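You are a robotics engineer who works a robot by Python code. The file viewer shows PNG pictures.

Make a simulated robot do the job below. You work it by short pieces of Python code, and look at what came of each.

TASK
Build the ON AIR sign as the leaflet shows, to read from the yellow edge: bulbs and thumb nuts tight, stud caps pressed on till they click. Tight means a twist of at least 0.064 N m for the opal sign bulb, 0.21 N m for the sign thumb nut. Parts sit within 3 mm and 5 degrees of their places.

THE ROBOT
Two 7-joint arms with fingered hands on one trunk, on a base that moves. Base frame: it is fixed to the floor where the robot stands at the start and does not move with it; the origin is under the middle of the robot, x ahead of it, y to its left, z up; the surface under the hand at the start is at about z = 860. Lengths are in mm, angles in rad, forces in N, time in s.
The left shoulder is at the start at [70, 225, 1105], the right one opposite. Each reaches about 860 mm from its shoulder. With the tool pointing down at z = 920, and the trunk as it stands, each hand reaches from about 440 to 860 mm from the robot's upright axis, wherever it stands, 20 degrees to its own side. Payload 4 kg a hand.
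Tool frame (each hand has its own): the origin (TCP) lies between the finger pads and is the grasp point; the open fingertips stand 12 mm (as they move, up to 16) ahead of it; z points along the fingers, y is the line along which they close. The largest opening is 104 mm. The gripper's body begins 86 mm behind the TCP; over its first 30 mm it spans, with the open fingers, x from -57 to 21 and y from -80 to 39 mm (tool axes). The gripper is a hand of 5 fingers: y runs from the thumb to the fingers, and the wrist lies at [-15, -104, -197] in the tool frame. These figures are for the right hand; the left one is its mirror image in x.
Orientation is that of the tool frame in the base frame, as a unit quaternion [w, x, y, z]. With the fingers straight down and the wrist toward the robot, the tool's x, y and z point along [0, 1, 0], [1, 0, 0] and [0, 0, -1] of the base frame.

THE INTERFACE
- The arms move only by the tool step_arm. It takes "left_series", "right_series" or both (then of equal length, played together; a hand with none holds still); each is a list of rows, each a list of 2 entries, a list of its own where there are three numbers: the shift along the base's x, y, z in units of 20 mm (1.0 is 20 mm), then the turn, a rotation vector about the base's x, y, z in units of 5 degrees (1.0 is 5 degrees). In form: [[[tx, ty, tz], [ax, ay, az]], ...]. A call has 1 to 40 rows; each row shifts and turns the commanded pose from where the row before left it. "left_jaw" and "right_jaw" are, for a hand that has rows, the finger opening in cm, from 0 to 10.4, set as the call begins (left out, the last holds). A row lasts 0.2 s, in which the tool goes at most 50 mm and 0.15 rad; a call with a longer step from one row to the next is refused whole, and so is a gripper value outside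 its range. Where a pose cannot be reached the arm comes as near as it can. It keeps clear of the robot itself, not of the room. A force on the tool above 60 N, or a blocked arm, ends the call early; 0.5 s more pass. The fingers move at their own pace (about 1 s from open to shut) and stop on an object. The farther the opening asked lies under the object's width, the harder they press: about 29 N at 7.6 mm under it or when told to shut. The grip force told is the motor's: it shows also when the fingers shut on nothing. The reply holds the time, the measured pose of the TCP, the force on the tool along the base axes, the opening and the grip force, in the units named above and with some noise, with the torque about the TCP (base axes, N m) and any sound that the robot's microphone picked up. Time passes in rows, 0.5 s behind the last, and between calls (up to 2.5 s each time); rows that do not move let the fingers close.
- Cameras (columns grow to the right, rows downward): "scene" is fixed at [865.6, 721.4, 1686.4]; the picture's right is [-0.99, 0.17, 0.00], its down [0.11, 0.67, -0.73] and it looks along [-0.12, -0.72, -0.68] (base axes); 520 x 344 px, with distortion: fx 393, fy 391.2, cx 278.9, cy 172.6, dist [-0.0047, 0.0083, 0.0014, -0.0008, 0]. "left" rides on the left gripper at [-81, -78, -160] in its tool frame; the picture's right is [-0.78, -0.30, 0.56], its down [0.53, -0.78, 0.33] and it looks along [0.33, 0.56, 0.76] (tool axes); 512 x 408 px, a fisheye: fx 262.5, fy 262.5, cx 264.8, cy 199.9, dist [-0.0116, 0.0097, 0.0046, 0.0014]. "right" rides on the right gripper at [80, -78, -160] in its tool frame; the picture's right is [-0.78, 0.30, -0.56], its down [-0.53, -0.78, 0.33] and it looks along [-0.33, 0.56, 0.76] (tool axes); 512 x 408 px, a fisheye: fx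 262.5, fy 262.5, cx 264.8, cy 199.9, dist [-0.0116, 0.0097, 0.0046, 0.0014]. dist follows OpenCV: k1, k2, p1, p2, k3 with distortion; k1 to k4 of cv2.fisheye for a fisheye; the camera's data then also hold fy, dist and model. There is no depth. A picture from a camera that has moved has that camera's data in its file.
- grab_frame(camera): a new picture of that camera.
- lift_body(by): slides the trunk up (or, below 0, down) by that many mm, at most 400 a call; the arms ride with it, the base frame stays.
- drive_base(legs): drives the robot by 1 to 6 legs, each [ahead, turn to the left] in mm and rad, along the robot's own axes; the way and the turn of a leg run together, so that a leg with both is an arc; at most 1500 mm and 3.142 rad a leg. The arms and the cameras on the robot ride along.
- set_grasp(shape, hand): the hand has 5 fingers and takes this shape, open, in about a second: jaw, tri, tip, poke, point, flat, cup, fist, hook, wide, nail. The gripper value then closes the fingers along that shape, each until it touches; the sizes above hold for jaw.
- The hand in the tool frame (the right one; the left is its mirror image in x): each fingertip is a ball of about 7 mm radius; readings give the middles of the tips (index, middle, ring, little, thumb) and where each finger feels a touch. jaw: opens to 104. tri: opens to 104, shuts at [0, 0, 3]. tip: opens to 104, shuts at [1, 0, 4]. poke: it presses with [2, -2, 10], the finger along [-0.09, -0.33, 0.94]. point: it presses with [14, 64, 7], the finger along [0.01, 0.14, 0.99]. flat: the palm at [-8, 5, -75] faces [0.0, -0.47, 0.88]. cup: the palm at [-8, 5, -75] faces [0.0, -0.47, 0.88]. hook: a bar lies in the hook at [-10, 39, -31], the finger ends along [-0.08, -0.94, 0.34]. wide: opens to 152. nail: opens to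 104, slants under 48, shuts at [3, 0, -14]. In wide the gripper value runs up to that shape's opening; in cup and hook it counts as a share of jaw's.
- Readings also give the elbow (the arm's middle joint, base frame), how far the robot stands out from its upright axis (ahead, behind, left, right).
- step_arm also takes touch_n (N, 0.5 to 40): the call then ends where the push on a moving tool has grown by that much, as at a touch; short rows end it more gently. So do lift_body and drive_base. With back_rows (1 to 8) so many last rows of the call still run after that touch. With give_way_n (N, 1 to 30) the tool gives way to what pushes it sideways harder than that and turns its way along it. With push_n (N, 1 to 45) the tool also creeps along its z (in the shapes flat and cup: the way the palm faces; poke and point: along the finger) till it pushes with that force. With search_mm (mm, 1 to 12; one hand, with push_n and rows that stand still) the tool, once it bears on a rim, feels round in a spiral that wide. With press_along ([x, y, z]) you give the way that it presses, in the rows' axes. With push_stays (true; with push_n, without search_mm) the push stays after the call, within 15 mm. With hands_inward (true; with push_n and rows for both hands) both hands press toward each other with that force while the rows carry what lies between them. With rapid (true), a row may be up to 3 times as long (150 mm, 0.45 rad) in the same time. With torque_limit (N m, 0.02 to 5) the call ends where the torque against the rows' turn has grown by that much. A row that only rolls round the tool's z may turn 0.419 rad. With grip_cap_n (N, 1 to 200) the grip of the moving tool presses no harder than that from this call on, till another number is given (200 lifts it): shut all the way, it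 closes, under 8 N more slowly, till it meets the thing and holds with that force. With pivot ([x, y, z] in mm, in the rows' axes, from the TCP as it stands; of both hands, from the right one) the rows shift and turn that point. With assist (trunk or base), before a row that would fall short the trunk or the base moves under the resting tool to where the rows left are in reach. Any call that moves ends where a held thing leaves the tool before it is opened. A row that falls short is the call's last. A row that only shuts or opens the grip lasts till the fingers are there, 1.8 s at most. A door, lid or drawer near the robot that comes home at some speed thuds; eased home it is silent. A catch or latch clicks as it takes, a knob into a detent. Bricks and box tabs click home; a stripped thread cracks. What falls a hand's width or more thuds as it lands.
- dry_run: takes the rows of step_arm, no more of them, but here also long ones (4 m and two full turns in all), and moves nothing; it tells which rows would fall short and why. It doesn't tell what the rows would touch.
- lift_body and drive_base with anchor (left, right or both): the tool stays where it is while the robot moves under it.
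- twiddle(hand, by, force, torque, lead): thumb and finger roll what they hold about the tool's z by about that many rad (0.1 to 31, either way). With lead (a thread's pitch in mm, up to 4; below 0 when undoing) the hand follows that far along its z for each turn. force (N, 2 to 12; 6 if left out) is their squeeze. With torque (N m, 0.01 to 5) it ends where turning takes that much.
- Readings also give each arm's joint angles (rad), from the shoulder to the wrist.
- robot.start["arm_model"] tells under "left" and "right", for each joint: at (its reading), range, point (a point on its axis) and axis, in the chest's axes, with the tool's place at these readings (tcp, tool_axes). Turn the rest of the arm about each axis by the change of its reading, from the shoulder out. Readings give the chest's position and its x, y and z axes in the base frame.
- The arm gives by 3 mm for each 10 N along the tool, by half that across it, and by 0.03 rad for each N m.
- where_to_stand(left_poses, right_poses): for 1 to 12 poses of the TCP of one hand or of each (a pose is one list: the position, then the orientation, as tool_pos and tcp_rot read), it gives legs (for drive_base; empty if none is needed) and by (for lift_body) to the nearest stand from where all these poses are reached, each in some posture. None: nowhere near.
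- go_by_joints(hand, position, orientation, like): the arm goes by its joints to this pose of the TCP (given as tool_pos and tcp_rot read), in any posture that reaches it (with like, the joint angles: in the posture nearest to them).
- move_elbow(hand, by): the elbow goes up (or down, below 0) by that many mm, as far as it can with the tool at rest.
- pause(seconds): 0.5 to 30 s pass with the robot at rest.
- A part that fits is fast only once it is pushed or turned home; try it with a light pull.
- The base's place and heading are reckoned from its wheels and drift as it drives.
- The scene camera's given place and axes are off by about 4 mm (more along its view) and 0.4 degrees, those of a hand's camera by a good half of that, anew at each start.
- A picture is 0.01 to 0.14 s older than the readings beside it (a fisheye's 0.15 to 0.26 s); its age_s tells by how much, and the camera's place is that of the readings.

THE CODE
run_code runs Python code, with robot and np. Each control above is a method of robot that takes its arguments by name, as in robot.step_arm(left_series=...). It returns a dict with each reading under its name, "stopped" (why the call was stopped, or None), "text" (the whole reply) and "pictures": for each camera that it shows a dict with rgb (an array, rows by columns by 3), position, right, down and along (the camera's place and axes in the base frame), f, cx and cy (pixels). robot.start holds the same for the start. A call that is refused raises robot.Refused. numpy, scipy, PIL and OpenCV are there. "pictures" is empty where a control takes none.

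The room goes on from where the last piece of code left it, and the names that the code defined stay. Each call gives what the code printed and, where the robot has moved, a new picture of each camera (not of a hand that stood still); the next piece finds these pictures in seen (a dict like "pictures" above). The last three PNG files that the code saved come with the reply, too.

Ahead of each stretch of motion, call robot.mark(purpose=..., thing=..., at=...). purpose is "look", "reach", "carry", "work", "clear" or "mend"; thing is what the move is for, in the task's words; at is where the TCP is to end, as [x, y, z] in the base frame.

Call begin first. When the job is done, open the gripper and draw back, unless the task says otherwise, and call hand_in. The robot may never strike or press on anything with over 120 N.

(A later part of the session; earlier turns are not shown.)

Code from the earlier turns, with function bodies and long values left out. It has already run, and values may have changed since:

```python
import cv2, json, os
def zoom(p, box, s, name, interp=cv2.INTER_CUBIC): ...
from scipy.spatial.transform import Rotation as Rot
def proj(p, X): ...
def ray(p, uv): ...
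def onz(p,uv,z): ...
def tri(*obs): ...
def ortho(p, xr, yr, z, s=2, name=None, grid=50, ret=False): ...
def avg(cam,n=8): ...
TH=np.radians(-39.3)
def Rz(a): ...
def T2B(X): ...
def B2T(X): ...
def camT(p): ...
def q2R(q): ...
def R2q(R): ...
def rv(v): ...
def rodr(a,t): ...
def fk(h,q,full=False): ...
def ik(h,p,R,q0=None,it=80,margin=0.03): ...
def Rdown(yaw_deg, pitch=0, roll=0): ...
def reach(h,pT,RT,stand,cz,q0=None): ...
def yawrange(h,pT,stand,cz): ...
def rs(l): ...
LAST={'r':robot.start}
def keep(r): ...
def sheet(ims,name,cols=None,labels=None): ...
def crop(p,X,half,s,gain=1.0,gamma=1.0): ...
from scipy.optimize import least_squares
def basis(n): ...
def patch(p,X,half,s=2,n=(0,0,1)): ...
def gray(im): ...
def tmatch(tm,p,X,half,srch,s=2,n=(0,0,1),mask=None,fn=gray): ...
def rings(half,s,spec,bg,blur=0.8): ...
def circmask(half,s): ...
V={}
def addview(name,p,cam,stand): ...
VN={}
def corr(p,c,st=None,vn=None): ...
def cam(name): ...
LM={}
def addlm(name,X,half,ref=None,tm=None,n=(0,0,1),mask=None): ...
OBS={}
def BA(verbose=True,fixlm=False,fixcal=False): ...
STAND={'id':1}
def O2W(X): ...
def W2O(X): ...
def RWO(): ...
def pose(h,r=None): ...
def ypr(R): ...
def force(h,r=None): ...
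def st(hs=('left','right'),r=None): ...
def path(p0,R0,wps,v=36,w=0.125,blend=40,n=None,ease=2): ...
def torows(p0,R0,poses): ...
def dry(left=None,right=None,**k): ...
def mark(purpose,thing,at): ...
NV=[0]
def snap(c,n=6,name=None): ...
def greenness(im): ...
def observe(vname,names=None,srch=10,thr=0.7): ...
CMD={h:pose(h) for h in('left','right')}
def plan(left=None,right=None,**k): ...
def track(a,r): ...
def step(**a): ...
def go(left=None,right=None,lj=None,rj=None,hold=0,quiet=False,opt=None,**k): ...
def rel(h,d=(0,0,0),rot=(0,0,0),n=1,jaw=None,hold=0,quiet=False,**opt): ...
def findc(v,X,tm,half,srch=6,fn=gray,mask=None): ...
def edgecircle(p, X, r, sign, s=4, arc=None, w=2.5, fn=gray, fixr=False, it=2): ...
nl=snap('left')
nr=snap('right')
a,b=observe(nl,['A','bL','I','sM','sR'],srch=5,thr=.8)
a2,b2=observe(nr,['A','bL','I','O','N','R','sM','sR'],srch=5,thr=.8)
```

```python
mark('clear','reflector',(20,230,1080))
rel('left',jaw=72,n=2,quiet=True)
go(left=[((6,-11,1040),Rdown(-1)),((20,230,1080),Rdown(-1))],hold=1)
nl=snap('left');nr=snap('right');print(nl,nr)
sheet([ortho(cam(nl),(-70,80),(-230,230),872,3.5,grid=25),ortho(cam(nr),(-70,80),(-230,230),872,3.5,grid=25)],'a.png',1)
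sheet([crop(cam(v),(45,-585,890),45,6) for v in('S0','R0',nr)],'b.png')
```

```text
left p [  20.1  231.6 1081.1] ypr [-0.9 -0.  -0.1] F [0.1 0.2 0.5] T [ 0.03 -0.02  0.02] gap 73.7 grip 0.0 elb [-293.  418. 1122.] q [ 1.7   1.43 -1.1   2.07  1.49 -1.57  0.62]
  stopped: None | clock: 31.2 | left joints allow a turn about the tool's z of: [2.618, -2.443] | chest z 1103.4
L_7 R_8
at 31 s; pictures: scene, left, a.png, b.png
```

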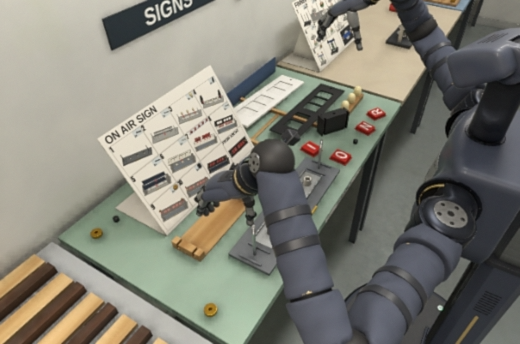

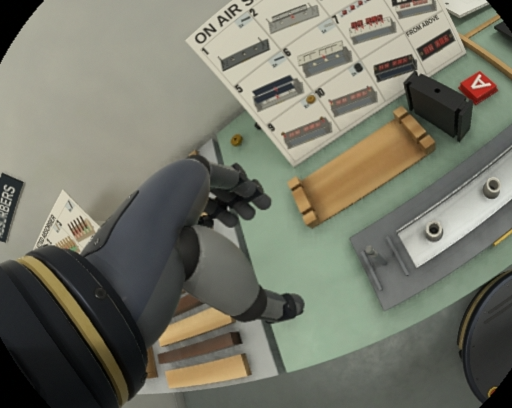

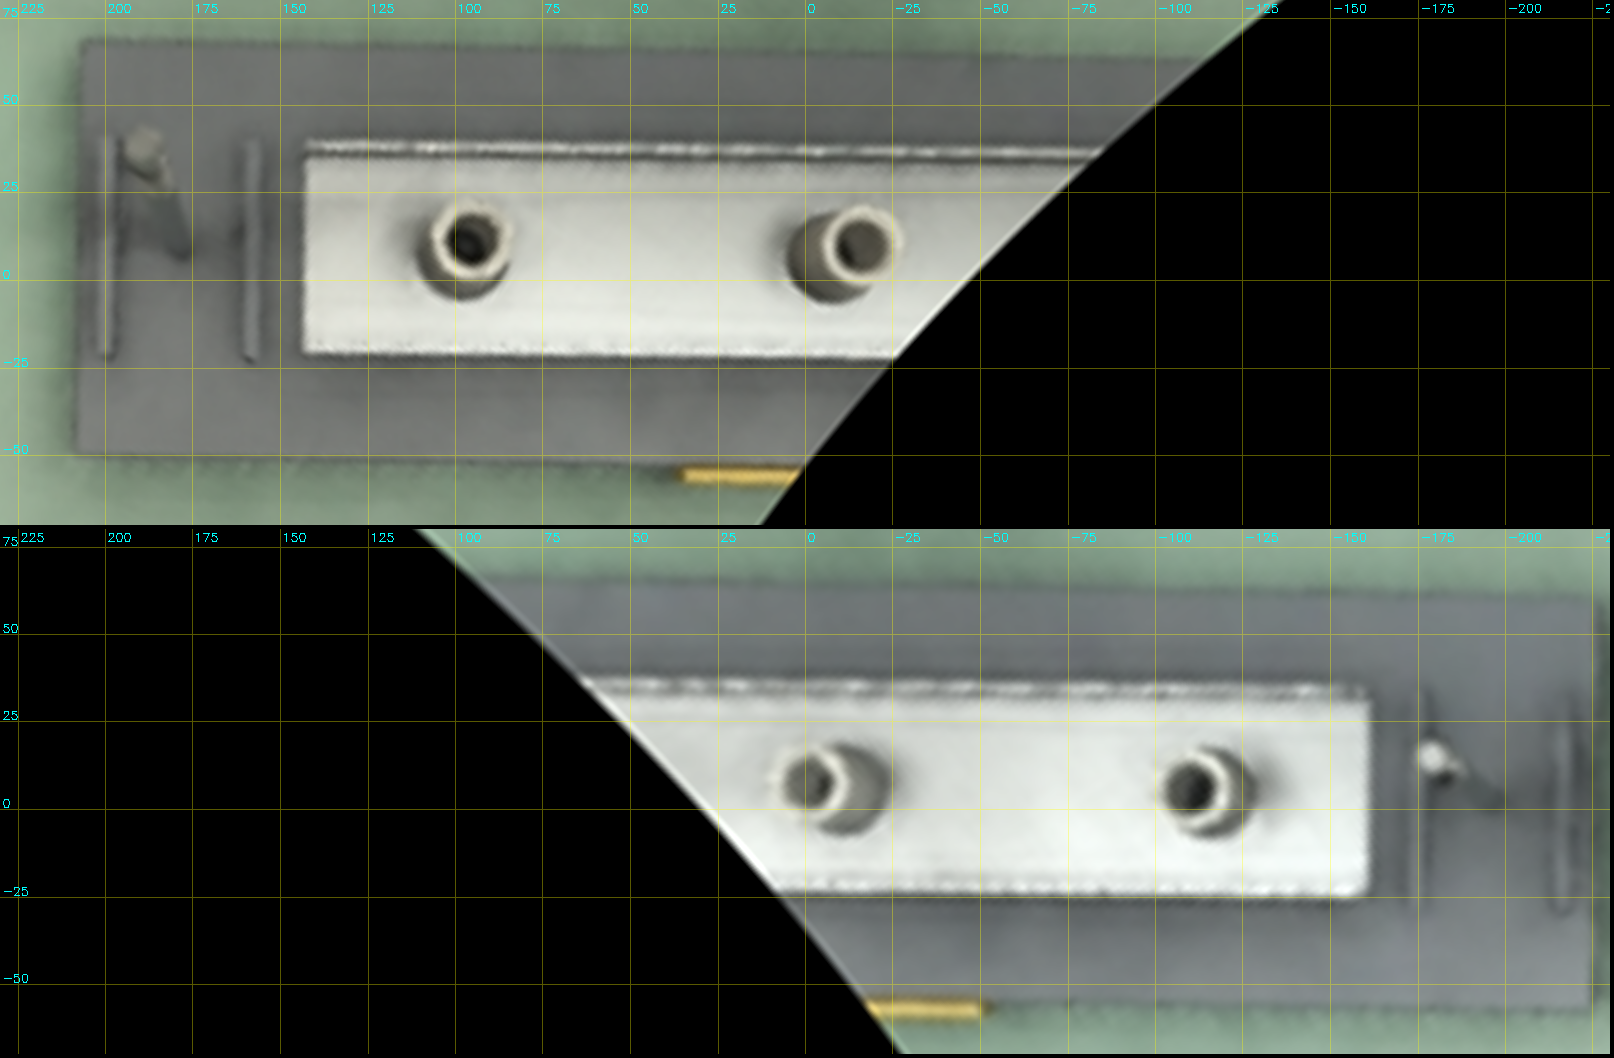

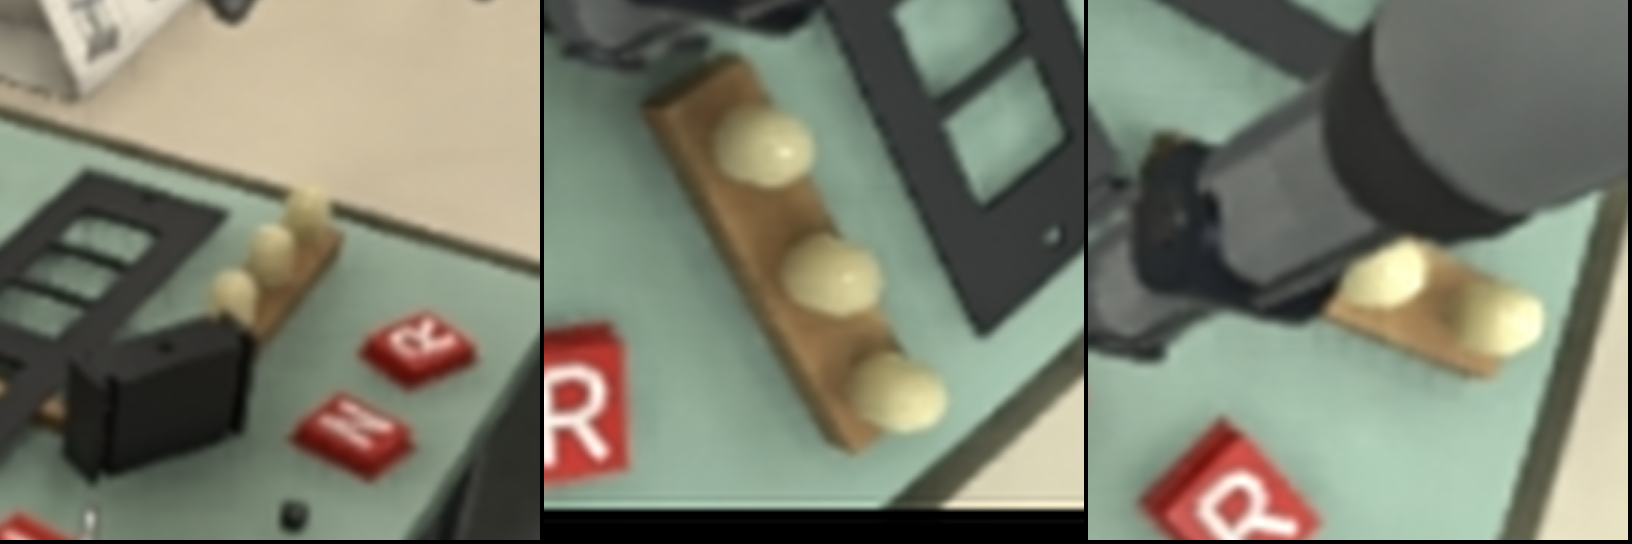

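```python
print(V[nl]['p']['position'],V[nl]['p']['age_s'], V[nl]['p']['along'])
n2=snap('left'); print(V[n2]['p']['position'],V[n2]['p']['age_s'],V[n2]['p']['along'])
for v in(nl,n2):
    for k in('sL','sM','bL','A'):
        observe(v,[k],srch=8)
        if (v,k) in OBS: print(v,k,np.round(onz(cam(v),OBS[(v,k)],LM[k]['X'][2])-LM[k]['X'],1))
print(np.round(camT(seen['left'])['position'],1))
```

```text
[ -58.54652494  153.15532775 1240.7       ] 0.21 [ 0.5606865   0.32258353 -0.7626    ]
[ -58.54652494  153.15532775 1240.7       ] 0.21 [ 0.5606865   0.32258353 -0.7626    ]
L_7 bL [0.9 4.1 0. ]
L_7 A [0.7 4.4 0. ]
L_9 bL [0.9 4.1 0. ]
L_9 A [0.7 4.4 0. ]
[ -58.5  153.2 1240.7]
at 31 s; pictures: none, as the robot has not moved
```

```python
r=keep(robot.pause(seconds=0.6)); st()
n2=snap('left'); print(V[n2]['p']['position'],V[n2]['p']['age_s'],V[n2]['p']['along'])
for v in(n2,):
    for k in('sL','sM','bL','A'):
        observe(v,[k],srch=8)
        if (v,k) in OBS: print(v,k,np.round(onz(cam(v),OBS[(v,k)],LM[k]['X'][2])-LM[k]['X'],1))
```

```text
left p [  20.2  231.4 1080.9] ypr [-0.8 -0.  -0.1] F [ 0.2 -0.4  0.7] T [-0.01  0.    0.  ] gap 73.7 grip 0.0 elb [-294.  416. 1122.] q [ 1.7   1.43 -1.1   2.07  1.49 -1.57  0.62]
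right p [  32.1 -338.4 1219.1] ypr [-0.8 -0.1  0. ] F [-0.3  0.4  0.1] T [ 0.   -0.02  0.02] gap 103.4 grip 0.0 elb [-138. -571. 1208.] q [ 1.95  0.75 -0.99  1.8  -1.68  2.   -2.17]
  stopped: None | clock: 31.8 | left_mean force: [0.11, 0.23, 0.01] | right_mean force: [0.01, -0.34, -0.04] | chest z 1103.4
[ -59.11630495  152.43051692 1239.2       ] 0.213 [ 0.56155177  0.32342097 -0.7615    ]
L_10 bL [-0.4  0.8  0. ]
L_10 A [-0.   0.6  0. ]
at 32 s; pictures: scene
```

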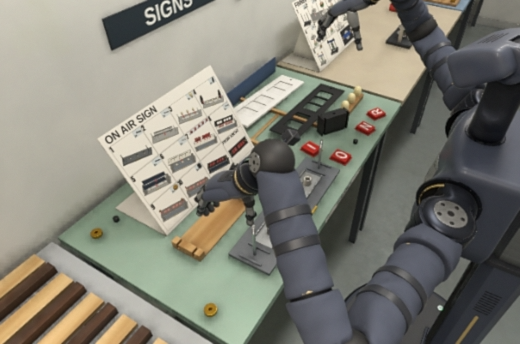

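```python
for k in list(OBS):
    if k[0] in('L_7','L_9','L_1'): OBS.pop(k)
for v in V:
    if V[v].get('pose') is not None:
        p,R=V[v]['pose']; c=V[v]['p']; M=R.T@np.array([c['right'],c['down'],c['along']]).T
        print(v,np.round(R.T@(c['position']-p),1),np.round(Rot.from_matrix(M).as_rotvec(degrees=True),2))
for k in('sL','sM','sR'):
    LM[k]['tm']=rings(10,2,[(11,220),(7.3,70)],200); LM[k]['half']=10; LM[k]['mask']=circmask(10,2)
def uvcrop(v,X,half,s,xy):
    u=proj(cam(v),X); return u-half+np.array(xy)/s
c0=(45,-585,890)
for a,b in [((233,297),(220+0,147)),((271,254),(287,275)),((308,211),(353,392))]:
    print(tri((cam('S0'),uvcrop('S0',c0,45,6,a)),(cam('R0'),uvcrop('R0',c0,45,6,b))))
```

```text
L_1 [ -79.7  -79.3 -159.5] [ -38.5   -38.61 -143.7 ]
L_2 [ -82.6  -77.4 -159.3] [ -38.72  -38.39 -143.6 ]
L_3 [ -80.6  -78.7 -160.6] [ -38.49  -38.67 -143.74]
R_4 [  81.8  -79.8 -159. ] [-38.7   38.64 143.63]
L_5 [ -80.5  -77.4 -160.1] [ -38.7   -38.64 -143.6 ]
R_6 [  81.9  -79.9 -159.1] [-38.71  38.64 143.63]
L_7 [ -80.   -77.6 -159.4] [ -38.52  -38.49 -143.52]
R_8 [  81.8  -79.8 -159. ] [-38.71  38.65 143.63]
L_9 [ -80.   -77.6 -159.4] [ -38.52  -38.49 -143.52]
L_10 [ -80.4  -78.3 -158.1] [ -38.54  -38.65 -143.53]
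(array([  47.3140389 , -525.5824634 ,  902.38762718]), [array([0.2, 0.1]), array([ 0.3, -0.1])])
(array([  45.39860807, -584.63688772,  901.34414111]), [array([0.1, 0.1]), array([ 0.2, -0.1])])
(array([  43.32902161, -643.89201768,  901.96996009]), [array([0.1, 0. ]), array([ 0.1, -0.1])])
at 32 s; pictures: none, as the robot has not moved
```

```python
MNT={'left':(np.array([-80.8,-78.3,-159.7]),rv(np.radians([-38.6,-38.58,-143.62]))),'right':(np.array([80.8,-78.3,-159.7]),rv(np.radians([-38.6,38.58,143.62])))}
def rebase(name,r):
    v=V[name]; h=v['cam']; c=v['p']; p=B2T(r[h+'_tool_pos']); R=Rz(TH).T@q2R(r[h+'_tcp_rot'])
    M1=np.array([c['right'],c['down'],c['along']]).T; U,_,Wt=np.linalg.svd(M1); M1=U@Wt; M2=R@MNT[h][1]
    d=Rot.from_matrix(M2@M1.T).as_rotvec(); M=rv(d*0.55)@M1; Rt=M@MNT[h][1].T
    pos=p+Rt@MNT[h][0]; v['dbg']=(np.round(pos-c['position'],1),np.round(np.degrees(d),2))
    c=dict(c); c['position']=0.9*pos+0.1*c['position']; c['right'],c['down'],c['along']=M.T; v['p']=c; v['tool']=(p,Rt)
r1={'left_tool_pos':[862.7,-1.3,1126.7],'left_tcp_rot':[0.0,0.906,0.422,0.0],'right_tool_pos':[507.2,-277.5,1218.9],'right_tcp_rot':[-0.001,0.907,0.422,0.0]}
for v in list(V):
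    if V[v]['cam']=='scene': continue
    rebase(v,robot.start if v in('L0','R0') else r1 if v in('L1','R1') else V[v]['r']); VN.pop(v,None); print(v,V[v]['dbg'])
def snap(c,n=6,name=None):
    NV[0]+=1; name=name or c[0].upper()+'_%d'%NV[0]
    addview(name,avg(c,n),c,0 if c=='scene' else STAND['id']); V[name]['r']=LAST['r']; V[name]['pose']=None if c=='scene' else pose(c)
    if c!='scene': rebase(name,LAST['r'])
    return name
for v in('R_6',):
    for k in list(OBS):
        if k[0]==v: OBS.pop(k)
print(observe('L_10',['sL','sM','nut2','nut1'],srch=5,thr=.8)[1])
BA()
dry(right=[((47,-525,975),Rdown(0)),((47,-525,905),)])
```

```text
L0 (array([-0.5,  1.4, -0.3]), array([ 0.05, -0.12, -0.13]))
R0 (array([ 0.6, -0.4,  1. ]), array([ 0.18,  0.07, -0.05]))
L1 (array([-0.3, -0.9, -0.6]), array([-0.08, -0.16, -0.07]))
R1 (array([ 1.4, -1. ,  0.5]), array([0.04, 0.06, 0.06]))
L_1 (array([1.1, 0.9, 0.3]), array([ 0.01,  0.09, -0.04]))
L_2 (array([-1.7, -0.6,  0.4]), array([ 0.1 , -0.13, -0.03]))
L_3 (array([ 0.4, -0.1, -0.8]), array([ 0.13,  0.04, -0.07]))
R_4 (array([ 1.4, -1. ,  0.6]), array([0.05, 0.06, 0.05]))
L_5 (array([-1. , -0.3, -0.5]), array([-0.06,  0.06, -0.02]))
R_6 (array([ 1.5, -1. ,  0.5]), array([0.05, 0.06, 0.05]))
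L_7 (array([-0.7, -0.7,  0.4]), array([-0.01, -0.08,  0.12]))
R_8 (array([ 1.4, -1. ,  0.6]), array([0.05, 0.07, 0.05]))
L_9 (array([-0.7, -0.7,  0.4]), array([-0.01, -0.08,  0.12]))
L_10 (array([-0.1, -0.3,  1.6]), array([0.02, 0.04, 0.1 ]))
['L_10 sL 0.98', 'L_10 sM 0.97', 'L_10 nut2 0.94']
cost 24.4 n 221
sL [  5.8  93.4 892.4] [0.5 0.6 2. ] 5
sM [  4.2 -11.7 892.3] [0.7 0.6 2. ] 6
sR [   2.4 -116.8  892.5] [0.8 0.7 2.1] 5
bL [153.1 -34.6 927.2] [0.7 0.7 2. ] 9
nut1 [ 17.2 346.9 872. ] [0.5 0.5 2.1] 4
kL [ 171.4 -297.7  885.7] [1.2 1.  2.3] 4
A [ 151.9 -137.3  873.2] [0.9 0.8 2.1] 9
I [  65.8 -278.4  873.5] [1.1 1.  2.3] 4
O [ -35.4 -288.6  873.6] [1.  1.  2.2] 4
N [ -50.8 -479.6  873.3] [1.3 1.4 2.5] 4
R [ -59.  -581.8  874.3] [1.5 1.8 2.7] 4
f1 [109.7 323.7 858.9] [0.5 0.5 2.1] 4
f2 [213.8 313.3 859.3] [0.6 0.6 2.1] 4
f3 [318.6 302.9 859. ] [0.7 0.7 2.2] 4
nut2 [402.7 315.3 872.5] [1.  0.8 2.2] 3
left [ 0.65 -0.79  0.49  0.01  0.03  0.03] [1.29 0.84 1.59 0.08 0.08 0.08]
right [-0.31  0.15  0.07 -0.22  0.14 -0.11] [1.37 1.17 1.82 0.1  0.1  0.09]
scene [-1.55 -1.35 -1.7   0.08  0.65 -0.41] [1.81 2.68 1.95 0.13 0.1  0.1 ]
stand 0 [ -2.93 -10.66  -0.97]
big []
13 rows: every row is in reach
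right fingertips at the last pose, as now bent (base frame): [[450.0, -462.0, 901.0], [440.0, -476.0, 900.0], [429.0, -489.0, 904.0], [418.0, -499.0, 923.0], [356.0, -393.0, 902.0]]
at 32 s; pictures: scene
```

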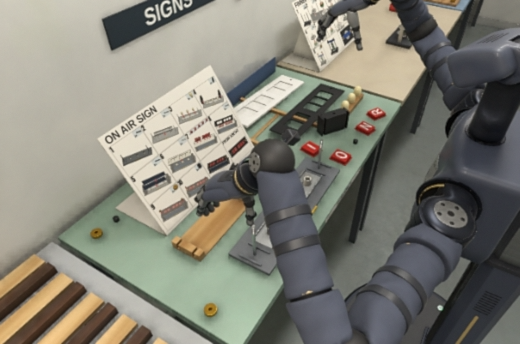

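```python
mark('reach','opal sign bulb',(43,-646,905))
r=keep(robot.set_grasp(shape='tip',hand='right')); print(r['right_fingertips'],r['right_finger_gap'])
go(right=[((43,-630,1050),Rdown(-5)),((42.5,-645.5,965),Rdown(-5))],rj=50,hold=3)
print(LAST['r']['right_fingertips'])
nr=snap('right');print(nr)
print(observe(nr,['N','R','O','I','bR','kL'],srch=5,thr=.85)[1])
sheet([crop(cam(nr),(44,-600,890),80,5)],'a.png')
```

```text
[[1.1, 57.3, 3.0], [-9.1, -3.0, -43.0], [-24.1, -7.2, -50.2], [-36.1, -10.0, -56.0], [-0.6, -59.9, 2.4]] 103.5
right p [  41.4 -643.9  964.4] ypr [-4.7  0.   0.1] F [-0.6  0.1  0.9] T [0.01 0.03 0.01] gap 49.2 grip 0.0 elb [-366. -688. 1105.] q [ 1.54  1.61 -1.35  1.81 -1.7   1.13 -2.85]
  stopped: None | clock: 36.2 | left_mean force: [0.08, 0.06, -0.43] | right_mean force: [0.15, 0.26, 0.04] | right joints allow a turn about the tool's z of: [3.142, 0.0] | chest z 1100.8
[[-0.5, 31.3, 3.7], [-9.5, -3.3, -46.8], [-25.1, -6.7, -55.8], [-36.4, -8.1, -61.0], [-0.3, -32.8, 3.1]]
R_11
['R_11 N 0.85']
at 36 s; pictures: scene, right, a.png
```

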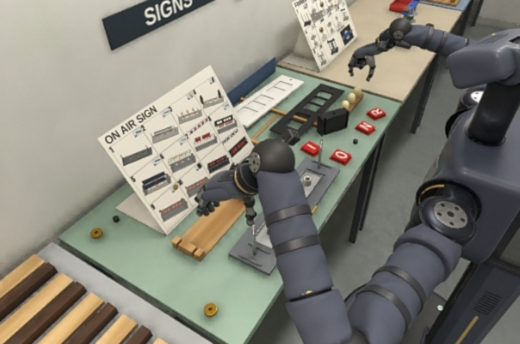

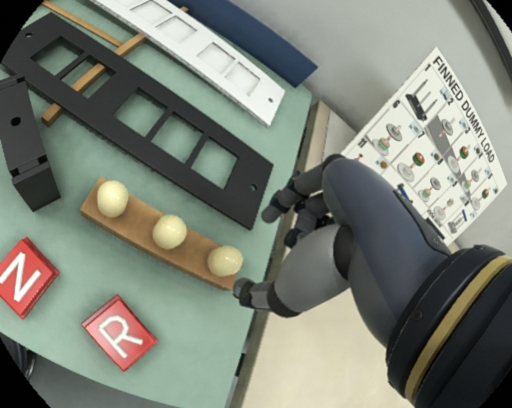

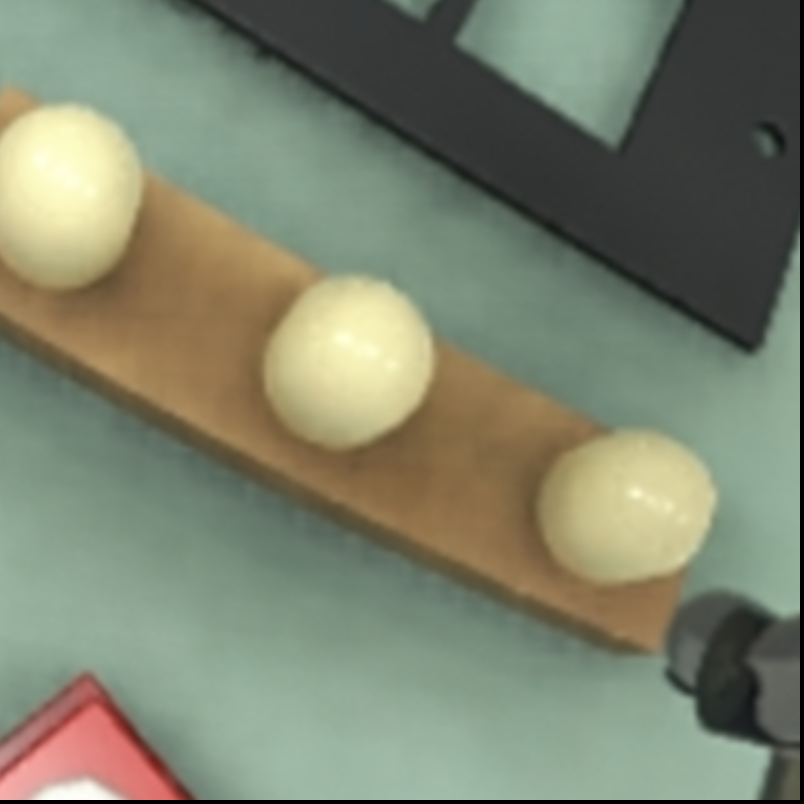

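```python
a,b=observe(nr,['N','R','bR'],srch=9,thr=.6); print(b)
for k in('N','R','bR'):
    if (nr,k) in OBS: print(k,np.round(onz(cam(nr),OBS[(nr,k)],LM[k]['X'][2])-LM[k]['X'],1))
addlm('kR',(165,-657,865),6,tm=rings(6,2,[(3.7,100)],0))
print(np.round(LM['bR']['X'],1))
sheet(a,'a.png',6,b)
ortho(cam(nr),(-100,480),(-720,-380),866,2,'b.png')
```

```text
['R_11 N 0.85', 'R_11 R 0.78']
N [-1.1  1.8  0. ]
R [-2.2  2.   0. ]
[  57. -418.  932.]
at 36 s; pictures: a.png, b.png
```

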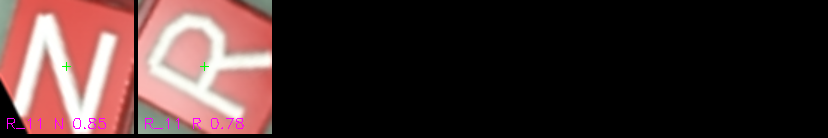

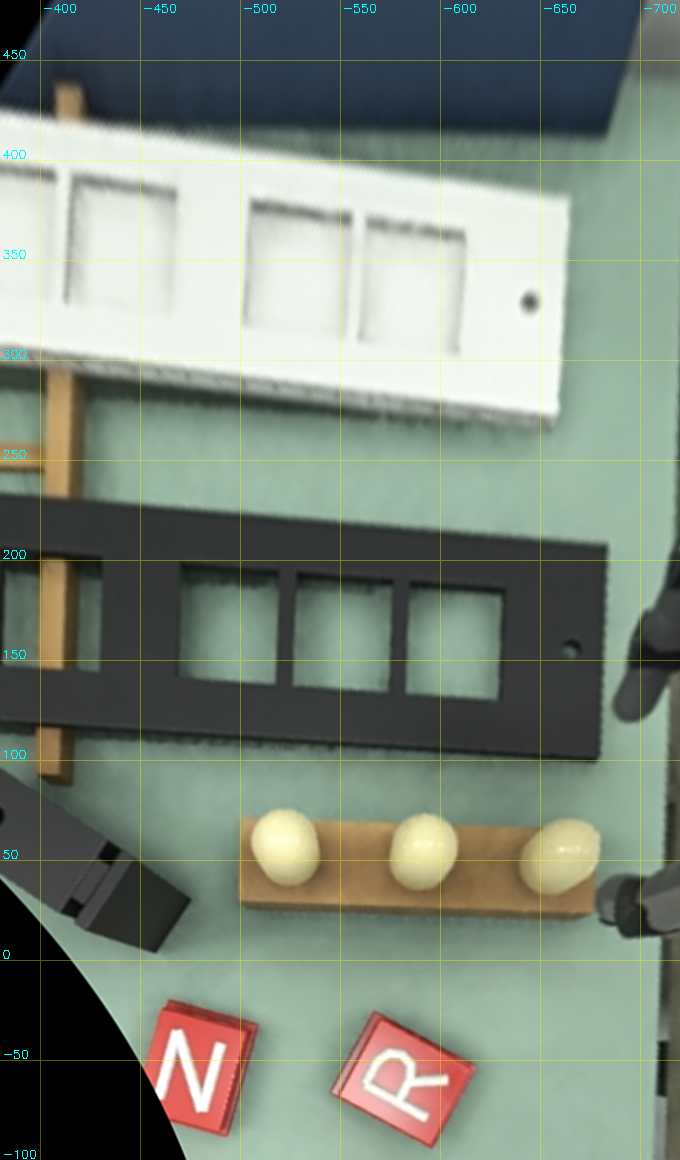

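```python
LM.pop('kR')
LM['bR']['X']=onz(cam('R1'),OBS[('R1','bR')],927.2)
for v in('S0','R_4',nr): print(observe(v,['bR'],srch=6,thr=.75)[1])
BA()
def radial_edges(p,c,r0,r1,fn,sign=-1,n=48):
    img=fn(p['rgb']); th=np.linspace(0,2*np.pi,n,endpoint=False); t=np.arange(r0,r1,.1); U=np.stack([np.cos(th),np.sin(th)],-1)
    G=(c+U[:,None]*t[None,:,None]).astype(np.float32); I=cv2.remap(img,G[...,0],G[...,1],cv2.INTER_CUBIC)
    I=cv2.GaussianBlur(I,(0,0),sigmaX=3,sigmaY=.3,borderType=cv2.BORDER_REPLICATE); g=np.gradient(I,axis=1)*sign; j=g.argmax(1)
    ok=(j>1)&(j<len(t)-2); return (c+U*t[j][:,None])[ok]
def rg(im): im=im.astype(np.float32); return im[...,0]*.6+im[...,1]*.6-im[...,2]*.2
def fitell(views,X0,a0=14,c0=18):
    E=[]
    for v in views:
        p=cam(v); rad=a0/np.linalg.norm(np.array(X0)-p['position'])*p['f']
        pts=radial_edges(p,proj(p,X0),rad*.7,rad*1.55,rg); E.append((p,pts,np.array([ray(p,u) for u in pts])))
    def res(x):
        o=[];S=np.array([x[3],x[3],x[4]])
        for p,pts,D in E:
            oo=(p['position']-x[:3])/S; d=D/S; d/=np.linalg.norm(d,axis=1)[:,None]
            dist=np.linalg.norm(oo-(d@oo)[:,None]*d,axis=1); o.append((dist-1)*x[3]/np.linalg.norm(p['position']-x[:3])*p['f'])
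        return np.concatenate(o)
    f=least_squares(res,np.r_[X0,a0,c0],loss='cauchy',f_scale=.3); return f.x,np.median(np.abs(f.fun))
BU=[]
for X0 in[(47,-527,902),(45,-586,902),(43,-645,902)]:
    x,e=fitell([nr,'R0','S0'],np.array(X0,float)); print(np.round(x,1),round(e,2)); BU.append(x[:3])
```

```text
Traceback (most recent call last):
  File "code28", line 3, in <module>
    LM['bR']['X']=onz(cam('R1'),OBS[('R1','bR')],927.2)
                                ~~~^^^^^^^^^^^^^
KeyError: ('R1', 'bR')
at 36 s; pictures: none, as the robot has not moved
```

```python
LM['bR']['X']=np.array([55,-424,927.2]); print(observe('R1',['bR'],srch=12,thr=.8)[1])
LM['bR']['X']=onz(cam('R1'),OBS[('R1','bR')],927.2)
for v in('S0','R_4',nr): print(observe(v,['bR'],srch=6,thr=.75)[1])
BA()
def radial_edges(p,c,r0,r1,fn,sign=-1,n=48):
    img=fn(p['rgb']); th=np.linspace(0,2*np.pi,n,endpoint=False); t=np.arange(r0,r1,.1); U=np.stack([np.cos(th),np.sin(th)],-1)
    G=(c+U[:,None]*t[None,:,None]).astype(np.float32); I=cv2.remap(img,G[...,0],G[...,1],cv2.INTER_CUBIC)
    I=cv2.GaussianBlur(I,(0,0),sigmaX=3,sigmaY=.3,borderType=cv2.BORDER_REPLICATE); g=np.gradient(I,axis=1)*sign; j=g.argmax(1)
    ok=(j>1)&(j<len(t)-2); return (c+U*t[j][:,None])[ok]
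def rg(im): im=im.astype(np.float32); return im[...,0]*.6+im[...,1]*.6-im[...,2]*.2
def fitell(views,X0,a0=14,c0=18):
    E=[]
    for v in views:
        p=cam(v); rad=a0/np.linalg.norm(np.array(X0)-p['position'])*p['f']
        pts=radial_edges(p,proj(p,X0),rad*.7,rad*1.55,rg); E.append((p,pts,np.array([ray(p,u) for u in pts])))
    def res(x):
        o=[];S=np.array([x[3],x[3],x[4]])
        for p,pts,D in E:
            oo=(p['position']-x[:3])/S; d=D/S; d/=np.linalg.norm(d,axis=1)[:,None]
            dist=np.linalg.norm(oo-(d@oo)[:,None]*d,axis=1); o.append((dist-1)*x[3]/np.linalg.norm(p['position']-x[:3])*p['f'])
        return np.concatenate(o)
    f=least_squares(res,np.r_[X0,a0,c0],loss='cauchy',f_scale=.3); return f.x,np.median(np.abs(f.fun))
BU=[]
for X0 in[(47,-527,902),(45,-586,902),(43,-645,902)]:
    x,e=fitell([nr,'R0','S0'],np.array(X0,float)); print(np.round(x,1),round(e,2)); BU.append(x[:3])
```

```text
['R1 bR 0.95']
['S0 bR 0.84']
['R_4 bR 0.95']
['R_11 bR 0.92']
cost 32.3 n 239
sL [  5.5  93.8 892.8] [0.5 0.5 2. ] 5
sM [  3.7 -11.3 892.8] [0.6 0.6 2. ] 6
sR [   1.8 -116.2  893. ] [0.6 0.7 2. ] 5
bL [152.5 -34.4 927.4] [0.6 0.6 2. ] 9
bR [  48.4 -419.5  928. ] [1.  0.9 2.1] 4
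nut1 [ 17.3 346.9 872.5] [0.5 0.5 2.1] 4
kL [ 169.9 -297.   886.2] [0.9 0.9 2.2] 4
A [ 151.  -136.9  873.6] [0.7 0.7 2. ] 9
I [  64.7 -277.6  874.1] [0.8 0.8 2.1] 4
O [ -36.3 -287.5  874.4] [0.8 0.8 2.1] 4
N [ -51.6 -477.9  874.1] [1.  0.9 2.1] 5
R [ -60.5 -579.4  875.8] [1.1 1.  2.3] 5
f1 [109.6 323.6 859.3] [0.5 0.5 2.1] 4
f2 [213.6 313.  859.6] [0.6 0.5 2.1] 4
f3 [318.1 302.4 859.4] [0.7 0.6 2.2] 4
nut2 [402.1 314.7 872.9] [1.  0.7 2.2] 3
left [ 0.32 -0.38  0.53  0.04  0.07  0.09] [1.25 0.8  1.58 0.08 0.07 0.07]
right [-0.21 -0.1   0.63 -0.32  0.01 -0.02] [1.31 1.16 1.72 0.07 0.09 0.08]
scene [-2.12 -1.31 -0.69  0.09  0.73 -0.37] [1.76 2.65 1.9  0.12 0.09 0.1 ]
stand 0 [ -2.54 -10.05  -0.98]
big []
[  46.1 -527.4  897.3   14.4   22.3] 0.25
[  43.9 -586.9  896.4   14.4   24.4] 0.25
[  41.9 -646.7  895.7   14.4   25.2] 0.28
at 36 s; pictures: none, as the robot has not moved
```

```python
def comp(h,p,R=None):
    pm,Rm=pose(h); pc,Rc=CMD[h]
    return (np.array(p,float)+pc-pm, Rc if R is None else Rc@Rm.T@R)
go(right=[comp('right',(42.4,-646.6,904.5))],rj=44,v=22,hold=1)
nr=snap('right')
r=rel('right',jaw=15,n=3,grip_cap_n=8); print(r['right_fingertips'])
nr2=snap('right')
mark('carry','opal sign bulb',(5.5,93.8,925))
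r=rel('right',(0,0,36),n=4,hold=2); print(r['right_fingertips'])
nr3=snap('right'); print(nr,nr2,nr3)
sheet([crop(cam(v),V[v]['pose'][0]-[0,0,12],60,5) for v in(nr,nr2,nr3)],'a.png')
```

```text
right p [  44.3 -647.7  903.5] ypr [-4.7  0.   0.1] F [-0.3 -0.1 -1.3] T [-0.03  0.02  0.03] gap 44.7 grip 0.1 elb [-372. -688. 1105.] q [ 1.43  1.63 -1.44  1.82 -1.75  0.94 -2.83]
  stopped: None | clock: 37.6 | right joints allow a turn about the tool's z of: [5.934, 0.0] | chest z 1100.8
right p [  44.1 -647.9  903.7] ypr [-4.7  0.   0.1] F [-0.3 -0.1  0.3] T [-0.01  0.03  0.  ] gap 25.3 grip 8.0 elb [-372. -688. 1105.] q [ 1.43  1.63 -1.44  1.82 -1.75  0.94 -2.83]
  stopped: None | clock: 39.1 | left_mean force: [0.11, 0.02, -0.09] | right_mean force: [0.08, -0.25, 0.07] | right_touch: [[1.4, 14.2, 3.1], -, -, -, [-0.6, -12.8, 3.2]] | right joints allow a turn about the tool's z of: [5.934, 0.0] | chest z 1100.8
[[0.2, 20.3, 3.6], [-8.8, -3.1, -55.2], [-24.1, -8.5, -61.9], [-36.4, -8.0, -68.4], [0.5, -19.1, 3.1]]
right p [  42.8 -645.8  939.8] ypr [-4.7  0.   0.1] F [-0.1 -0.5  0.4] T [0.   0.   0.01] gap 24.9 grip 7.8 elb [-373. -687. 1106.] q [ 1.47  1.62 -1.36  1.81 -1.72  1.05 -2.85]
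  stopped: None | clock: 40.4 | left_mean force: [0.11, 0.29, -0.17] | right_mean force: [0.11, 0.15, 0.13] | right_touch: [[1.3, 14.4, 4.2], -, -, -, [-0.1, -13.8, 2.7]] | right joints allow a turn about the tool's z of: [5.934, 0.0] | chest z 1100.8
[[0.2, 20.3, 3.6], [-9.1, -2.5, -59.3], [-24.8, -4.1, -65.6], [-36.8, -5.5, -71.2], [0.5, -19.1, 3.1]]
R_12 R_13 R_14
at 40 s; pictures: scene, right, a.png
```

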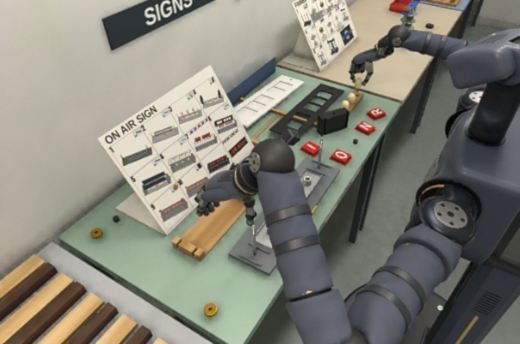

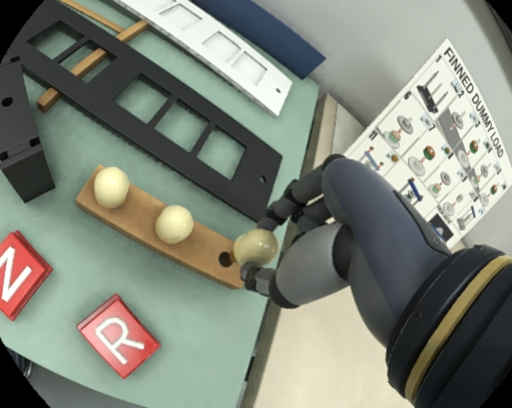

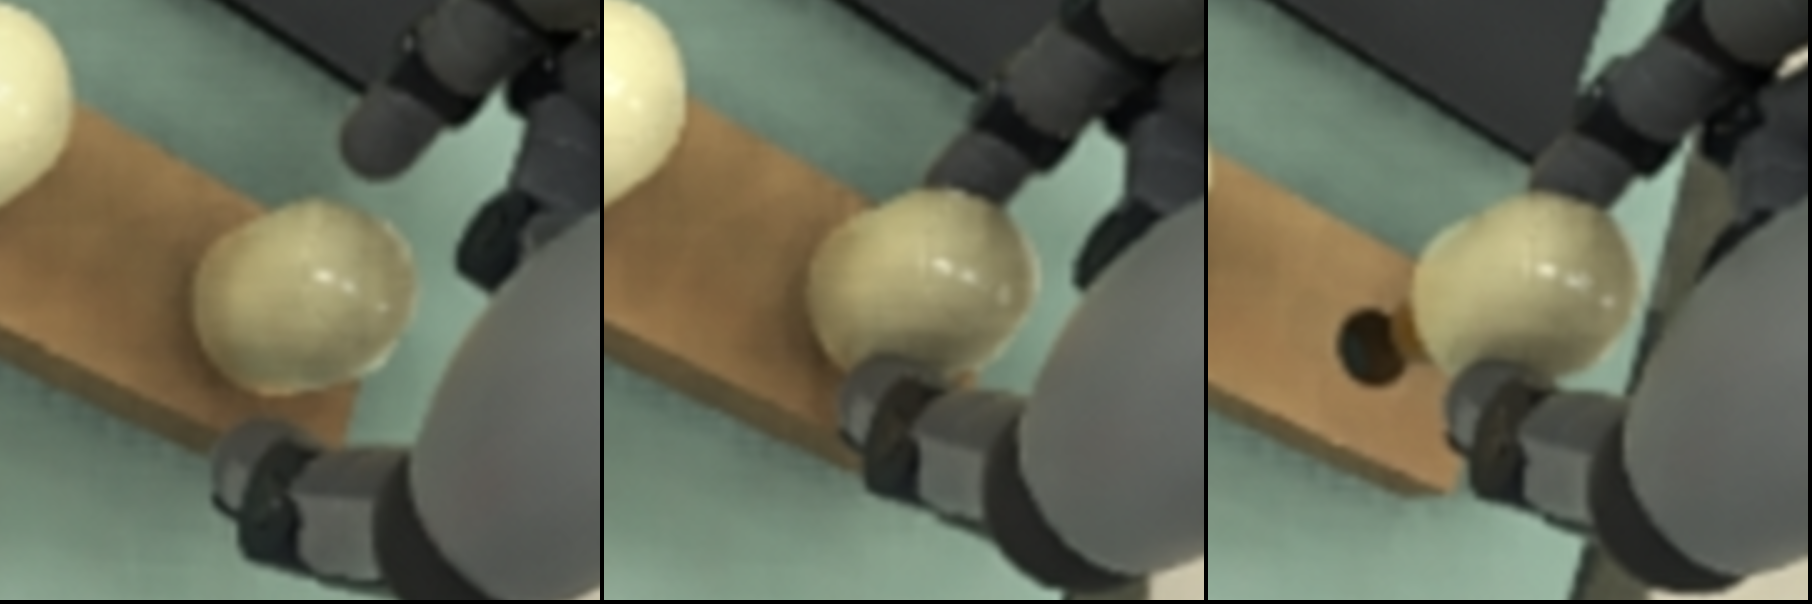

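```python
from scipy.spatial import ConvexHull
ZL=np.array([-22,-16,-10,-4,2,7,11,14,16.5]); PROF=np.array([8,11.5,13.6,14.5,14,12,9,6,1.])
_th=np.linspace(0,2*np.pi,40,endpoint=False)
def bulbpts(c,tilt,prof,zl=ZL):
    P=np.stack([np.outer(prof,np.cos(_th)),np.outer(prof,np.sin(_th)),np.repeat(zl[:,None],40,1)],-1).reshape(-1,3)
    return P@rv([np.radians(tilt[0]),np.radians(tilt[1]),0]).T+c
def hulld(p,P,pts):
    H=ConvexHull(proj(p,P)); return (pts@H.equations[:,:2].T+H.equations[:,2]).max(1)
def yel(im): im=im.astype(np.float32); return (im[...,0]-im[...,2])*1.0+ (im[...,1]-60)*1.0
def bedges(v,X):
    p=cam(v); rad=14.5/np.linalg.norm(np.array(X)-p['position'])*p['f']
    return p,radial_edges(p,proj(p,np.array(X)-[0,0,3]),rad*.7,rad*1.5,yel,n=72)
B0=[np.array([b[0],b[1],902.]) for b in BU]
E=[(i,)+bedges(v,B0[i]) for v,ii in(('R_11',(0,1,2)),('R_12',(0,1,2)),('S0',(1,2)),('R0',(0,1,2))) for i in ii]
def res(x):
    o=[hulld(p,bulbpts(np.r_[x[2*i:2*i+2],x[6]],(0,0),x[7:]),pts) for i,p,pts in E]
    return np.concatenate(o+[(x[7:]-PROF)*.15])
f=least_squares(res,np.r_[np.ravel([b[:2] for b in B0]),902,PROF],loss='cauchy',f_scale=.3); print(np.round(f.x,1),np.median(np.abs(f.fun)))
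PROFf=f.x[7:]; BZ=f.x[6]; BU=[np.r_[f.x[2*i:2*i+2],BZ] for i in range(3)]
def inhand(v,show=None):
    pt,Rt=V[v]['pose']; c0=pt+[0,0,BZ-903.7]; p,pts=bedges(v,c0)
    tips=proj(p,pt+np.array([[.5,-19,3.1],[.2,20,3.6]])@Rt.T); pts=pts[(np.linalg.norm(pts-tips[0],axis=1)>13)&(np.linalg.norm(pts-tips[1],axis=1)>9)]
    f=least_squares(lambda x:np.r_[hulld(p,bulbpts(x[:3],x[3:5],PROFf),pts),(x[2]-c0[2])*1.5,x[3:5]*.03],np.r_[c0,0,0],loss='cauchy',f_scale=.3)
    ax=rv([np.radians(f.x[3]),np.radians(f.x[4]),0])@[0,0,-1]
    im=crop(p,c0-[0,0,10],40,8); u0=proj(p,c0-[0,0,10])-40
    P=proj(p,bulbpts(f.x[:3],f.x[3:5],PROFf)); H=P[ConvexHull(P).vertices]; cv2.polylines(im,[np.int32((H-u0)*8)],True,(255,0,0),1)
    for q in pts: cv2.circle(im,tuple(np.int32((q-u0)*8).tolist()),1,(0,0,255),-1)
    for zz in(-36,-40):
        P=proj(p,bulbpts(f.x[:3],f.x[3:5],np.array([6.5]),np.array([zz]))); cv2.polylines(im,[np.int32((P-u0)*8)],True,(0,255,255),1)
    return Rt.T@(f.x[:3]-pt),Rt.T@ax,np.median(np.abs(f.fun)),im
ims=[]
for v in('R_12','R_13','R_14'):
    c,ax,e,im=inhand(v); print(v,np.round(c,1),np.round(np.degrees(ax[:2]),1),round(e,2)); ims.append(im)
sheet(ims,'a.png')
for z in(874,878): print(edgecircle(cam('R_14'),onz(cam('R_14'),(225,259),z),7,1,arc=(0,200)))
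```

```text
[  46.  -527.4   43.9 -586.9   41.7 -646.2  903.5    4.2   13.7   13.6   13.8   13.8   11.7    9.6    4.     0. ] 0.27789063322117613
R_12 [ 2.4 -2.2  0.3] [-0.9  1.6] 0.19
R_13 [ 1.9 -1.  -2.4] [1.6 0.3] 0.25
R_14 [-0.3  0.   0.1] [ 7.7 -5.7] 0.39
(array([  44.03576141, -647.96509236,  874.        ]), np.float64(7.438873891575673), 0.1383001538374189)
(array([  42.7481538 , -646.38016929,  878.        ]), np.float64(7.303625020095772), 0.15352293623679758)
at 40 s; pictures: a.png
```

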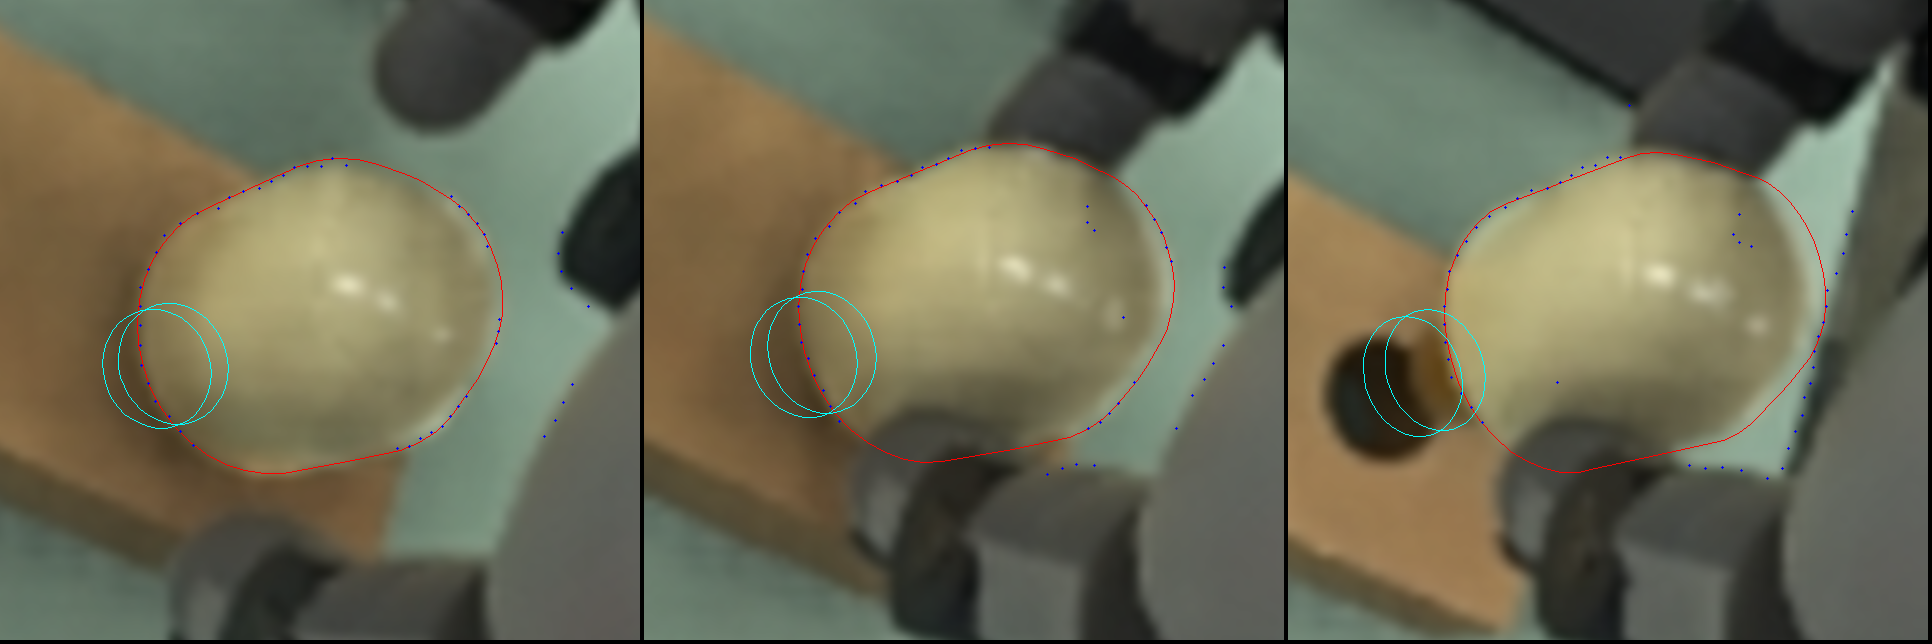

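```python
def simpath(h,wps,cz=None,q=None,**k):
    r=LAST['r']; Cx=RWO().T@np.array(r['chest axes']).T; Cp=O2W(r['chest position']); q=np.array(r[h+'_joint angles'] if q is None else q)
    if cz: Cp[2]=cz
    for i,(p,R) in enumerate(path(*CMD[h],wps,**k)):
        q,e,a=ik(h,Cx.T@(p-Cp),Cx.T@R,q); P=fk(h,q,True)[2]
        if i%3==0 or e>1: print(i,np.round(p),np.round(q,2),round(e,1),round(a,3),'elb',np.round(Cx@P[3]+Cp))
    print('end',np.round(q,2),round(e,1),round(a,3))
w=[((42,-620,1040),Rdown(-5)),((10,-170,1045),Rdown(22)),((5.5,93.8,985),Rdown(38)),((5.5,93.8,942),)]
simpath('right',w); dry(right=w)
```

```text
0 [  43. -645.  952.] [ 1.49  1.62 -1.34  1.81 -1.71  1.09 -2.84] 0.0 0.0 elb [-367. -687. 1105.]
3 [  41. -606. 1035.] [ 1.61  1.53 -1.2   1.85 -1.69  1.37 -2.77] 0.0 0.0 elb [-340. -686. 1109.]
6 [  34. -500. 1041.] [ 1.64  1.42 -1.18  2.05 -1.7   1.43 -2.56] 0.0 0.0 elb [-304. -681. 1113.]
9 [  26. -395. 1043.] [ 1.67  1.21 -1.18  2.18 -1.73  1.5  -2.34] 0.0 0.0 elb [-240. -660. 1122.]
12 [  18. -289. 1044.] [ 1.71  0.92 -1.21  2.22 -1.77  1.56 -2.14] 0.0 0.0 elb [-160. -611. 1137.]
15 [  11. -183. 1044.] [ 1.74  0.61 -1.26  2.15 -1.82  1.58 -2.  ] 0.0 0.0 elb [ -93. -533. 1155.]
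18 [   8.  -79. 1024.] [ 1.73  0.31 -1.33  2.   -1.91  1.53 -1.96] 0.0 0.0 elb [ -53. -443. 1156.]
21 [   7.   25. 1001.] [ 1.71  0.03 -1.4   1.76 -1.99  1.44 -2.  ] 0.0 0.0 elb [ -40. -351. 1149.]
24 [  6.  94. 954.] [ 1.64 -0.15 -1.48  1.57 -2.07  1.33 -2.05] 0.0 0.0 elb [ -44. -291. 1125.]
end [ 1.62 -0.15 -1.5   1.57 -2.09  1.32 -2.04] 0.0 0.0
26 rows: every row is in reach
right fingertips at the last pose, as now bent (base frame): [[780.0, 74.0, 938.0], [759.0, 66.0, 1001.0], [757.0, 50.0, 1008.0], [756.0, 38.0, 1012.0], [742.0, 75.0, 939.0]]
at 40 s; pictures: scene
```

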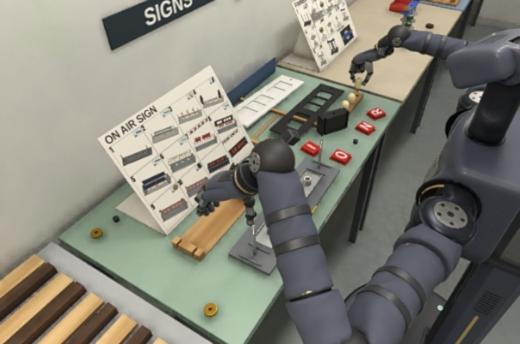

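```python
go(right=[((42,-620,1045),Rdown(-5)),((10,-170,1050),Rdown(22)),((7,91.5,990),Rdown(38)),((7,91.5,944),)],hold=3)
nr=snap('right');nl=snap('left');ns=snap('scene',12);print(nr,nl,ns)
p=pose('right')[0]
sheet([crop(cam(nr),p-[0,0,25],40,8),crop(cam(nl),p-[0,0,20],30,10),crop(cam(ns),p-[0,0,20],30,10)],'a.png')
```

```text
right p [  5.5  91.9 944.2] ypr [38.   0.2  0.2] F [ 0.4  0.1 -0.4] T [-0.01  0.01 -0.03] gap 26.0 grip 7.6 elb [ -46. -296. 1147.] q [ 1.71 -0.14 -1.58  1.58 -2.02  1.24 -1.98]
  stopped: None | clock: 46.4 | left_mean force: [0.26, 0.1, -0.2] | right_mean force: [0.18, 0.0, 0.13] | right_touch: [[0.1, 13.7, 3.6], -, -, -, [-0.2, -12.7, 1.5]] | right joints allow a turn about the tool's z of: [0.698, -0.698] | chest z 1104.0
R_15 L_16 S_17
at 46 s; pictures: scene, right, a.png
```

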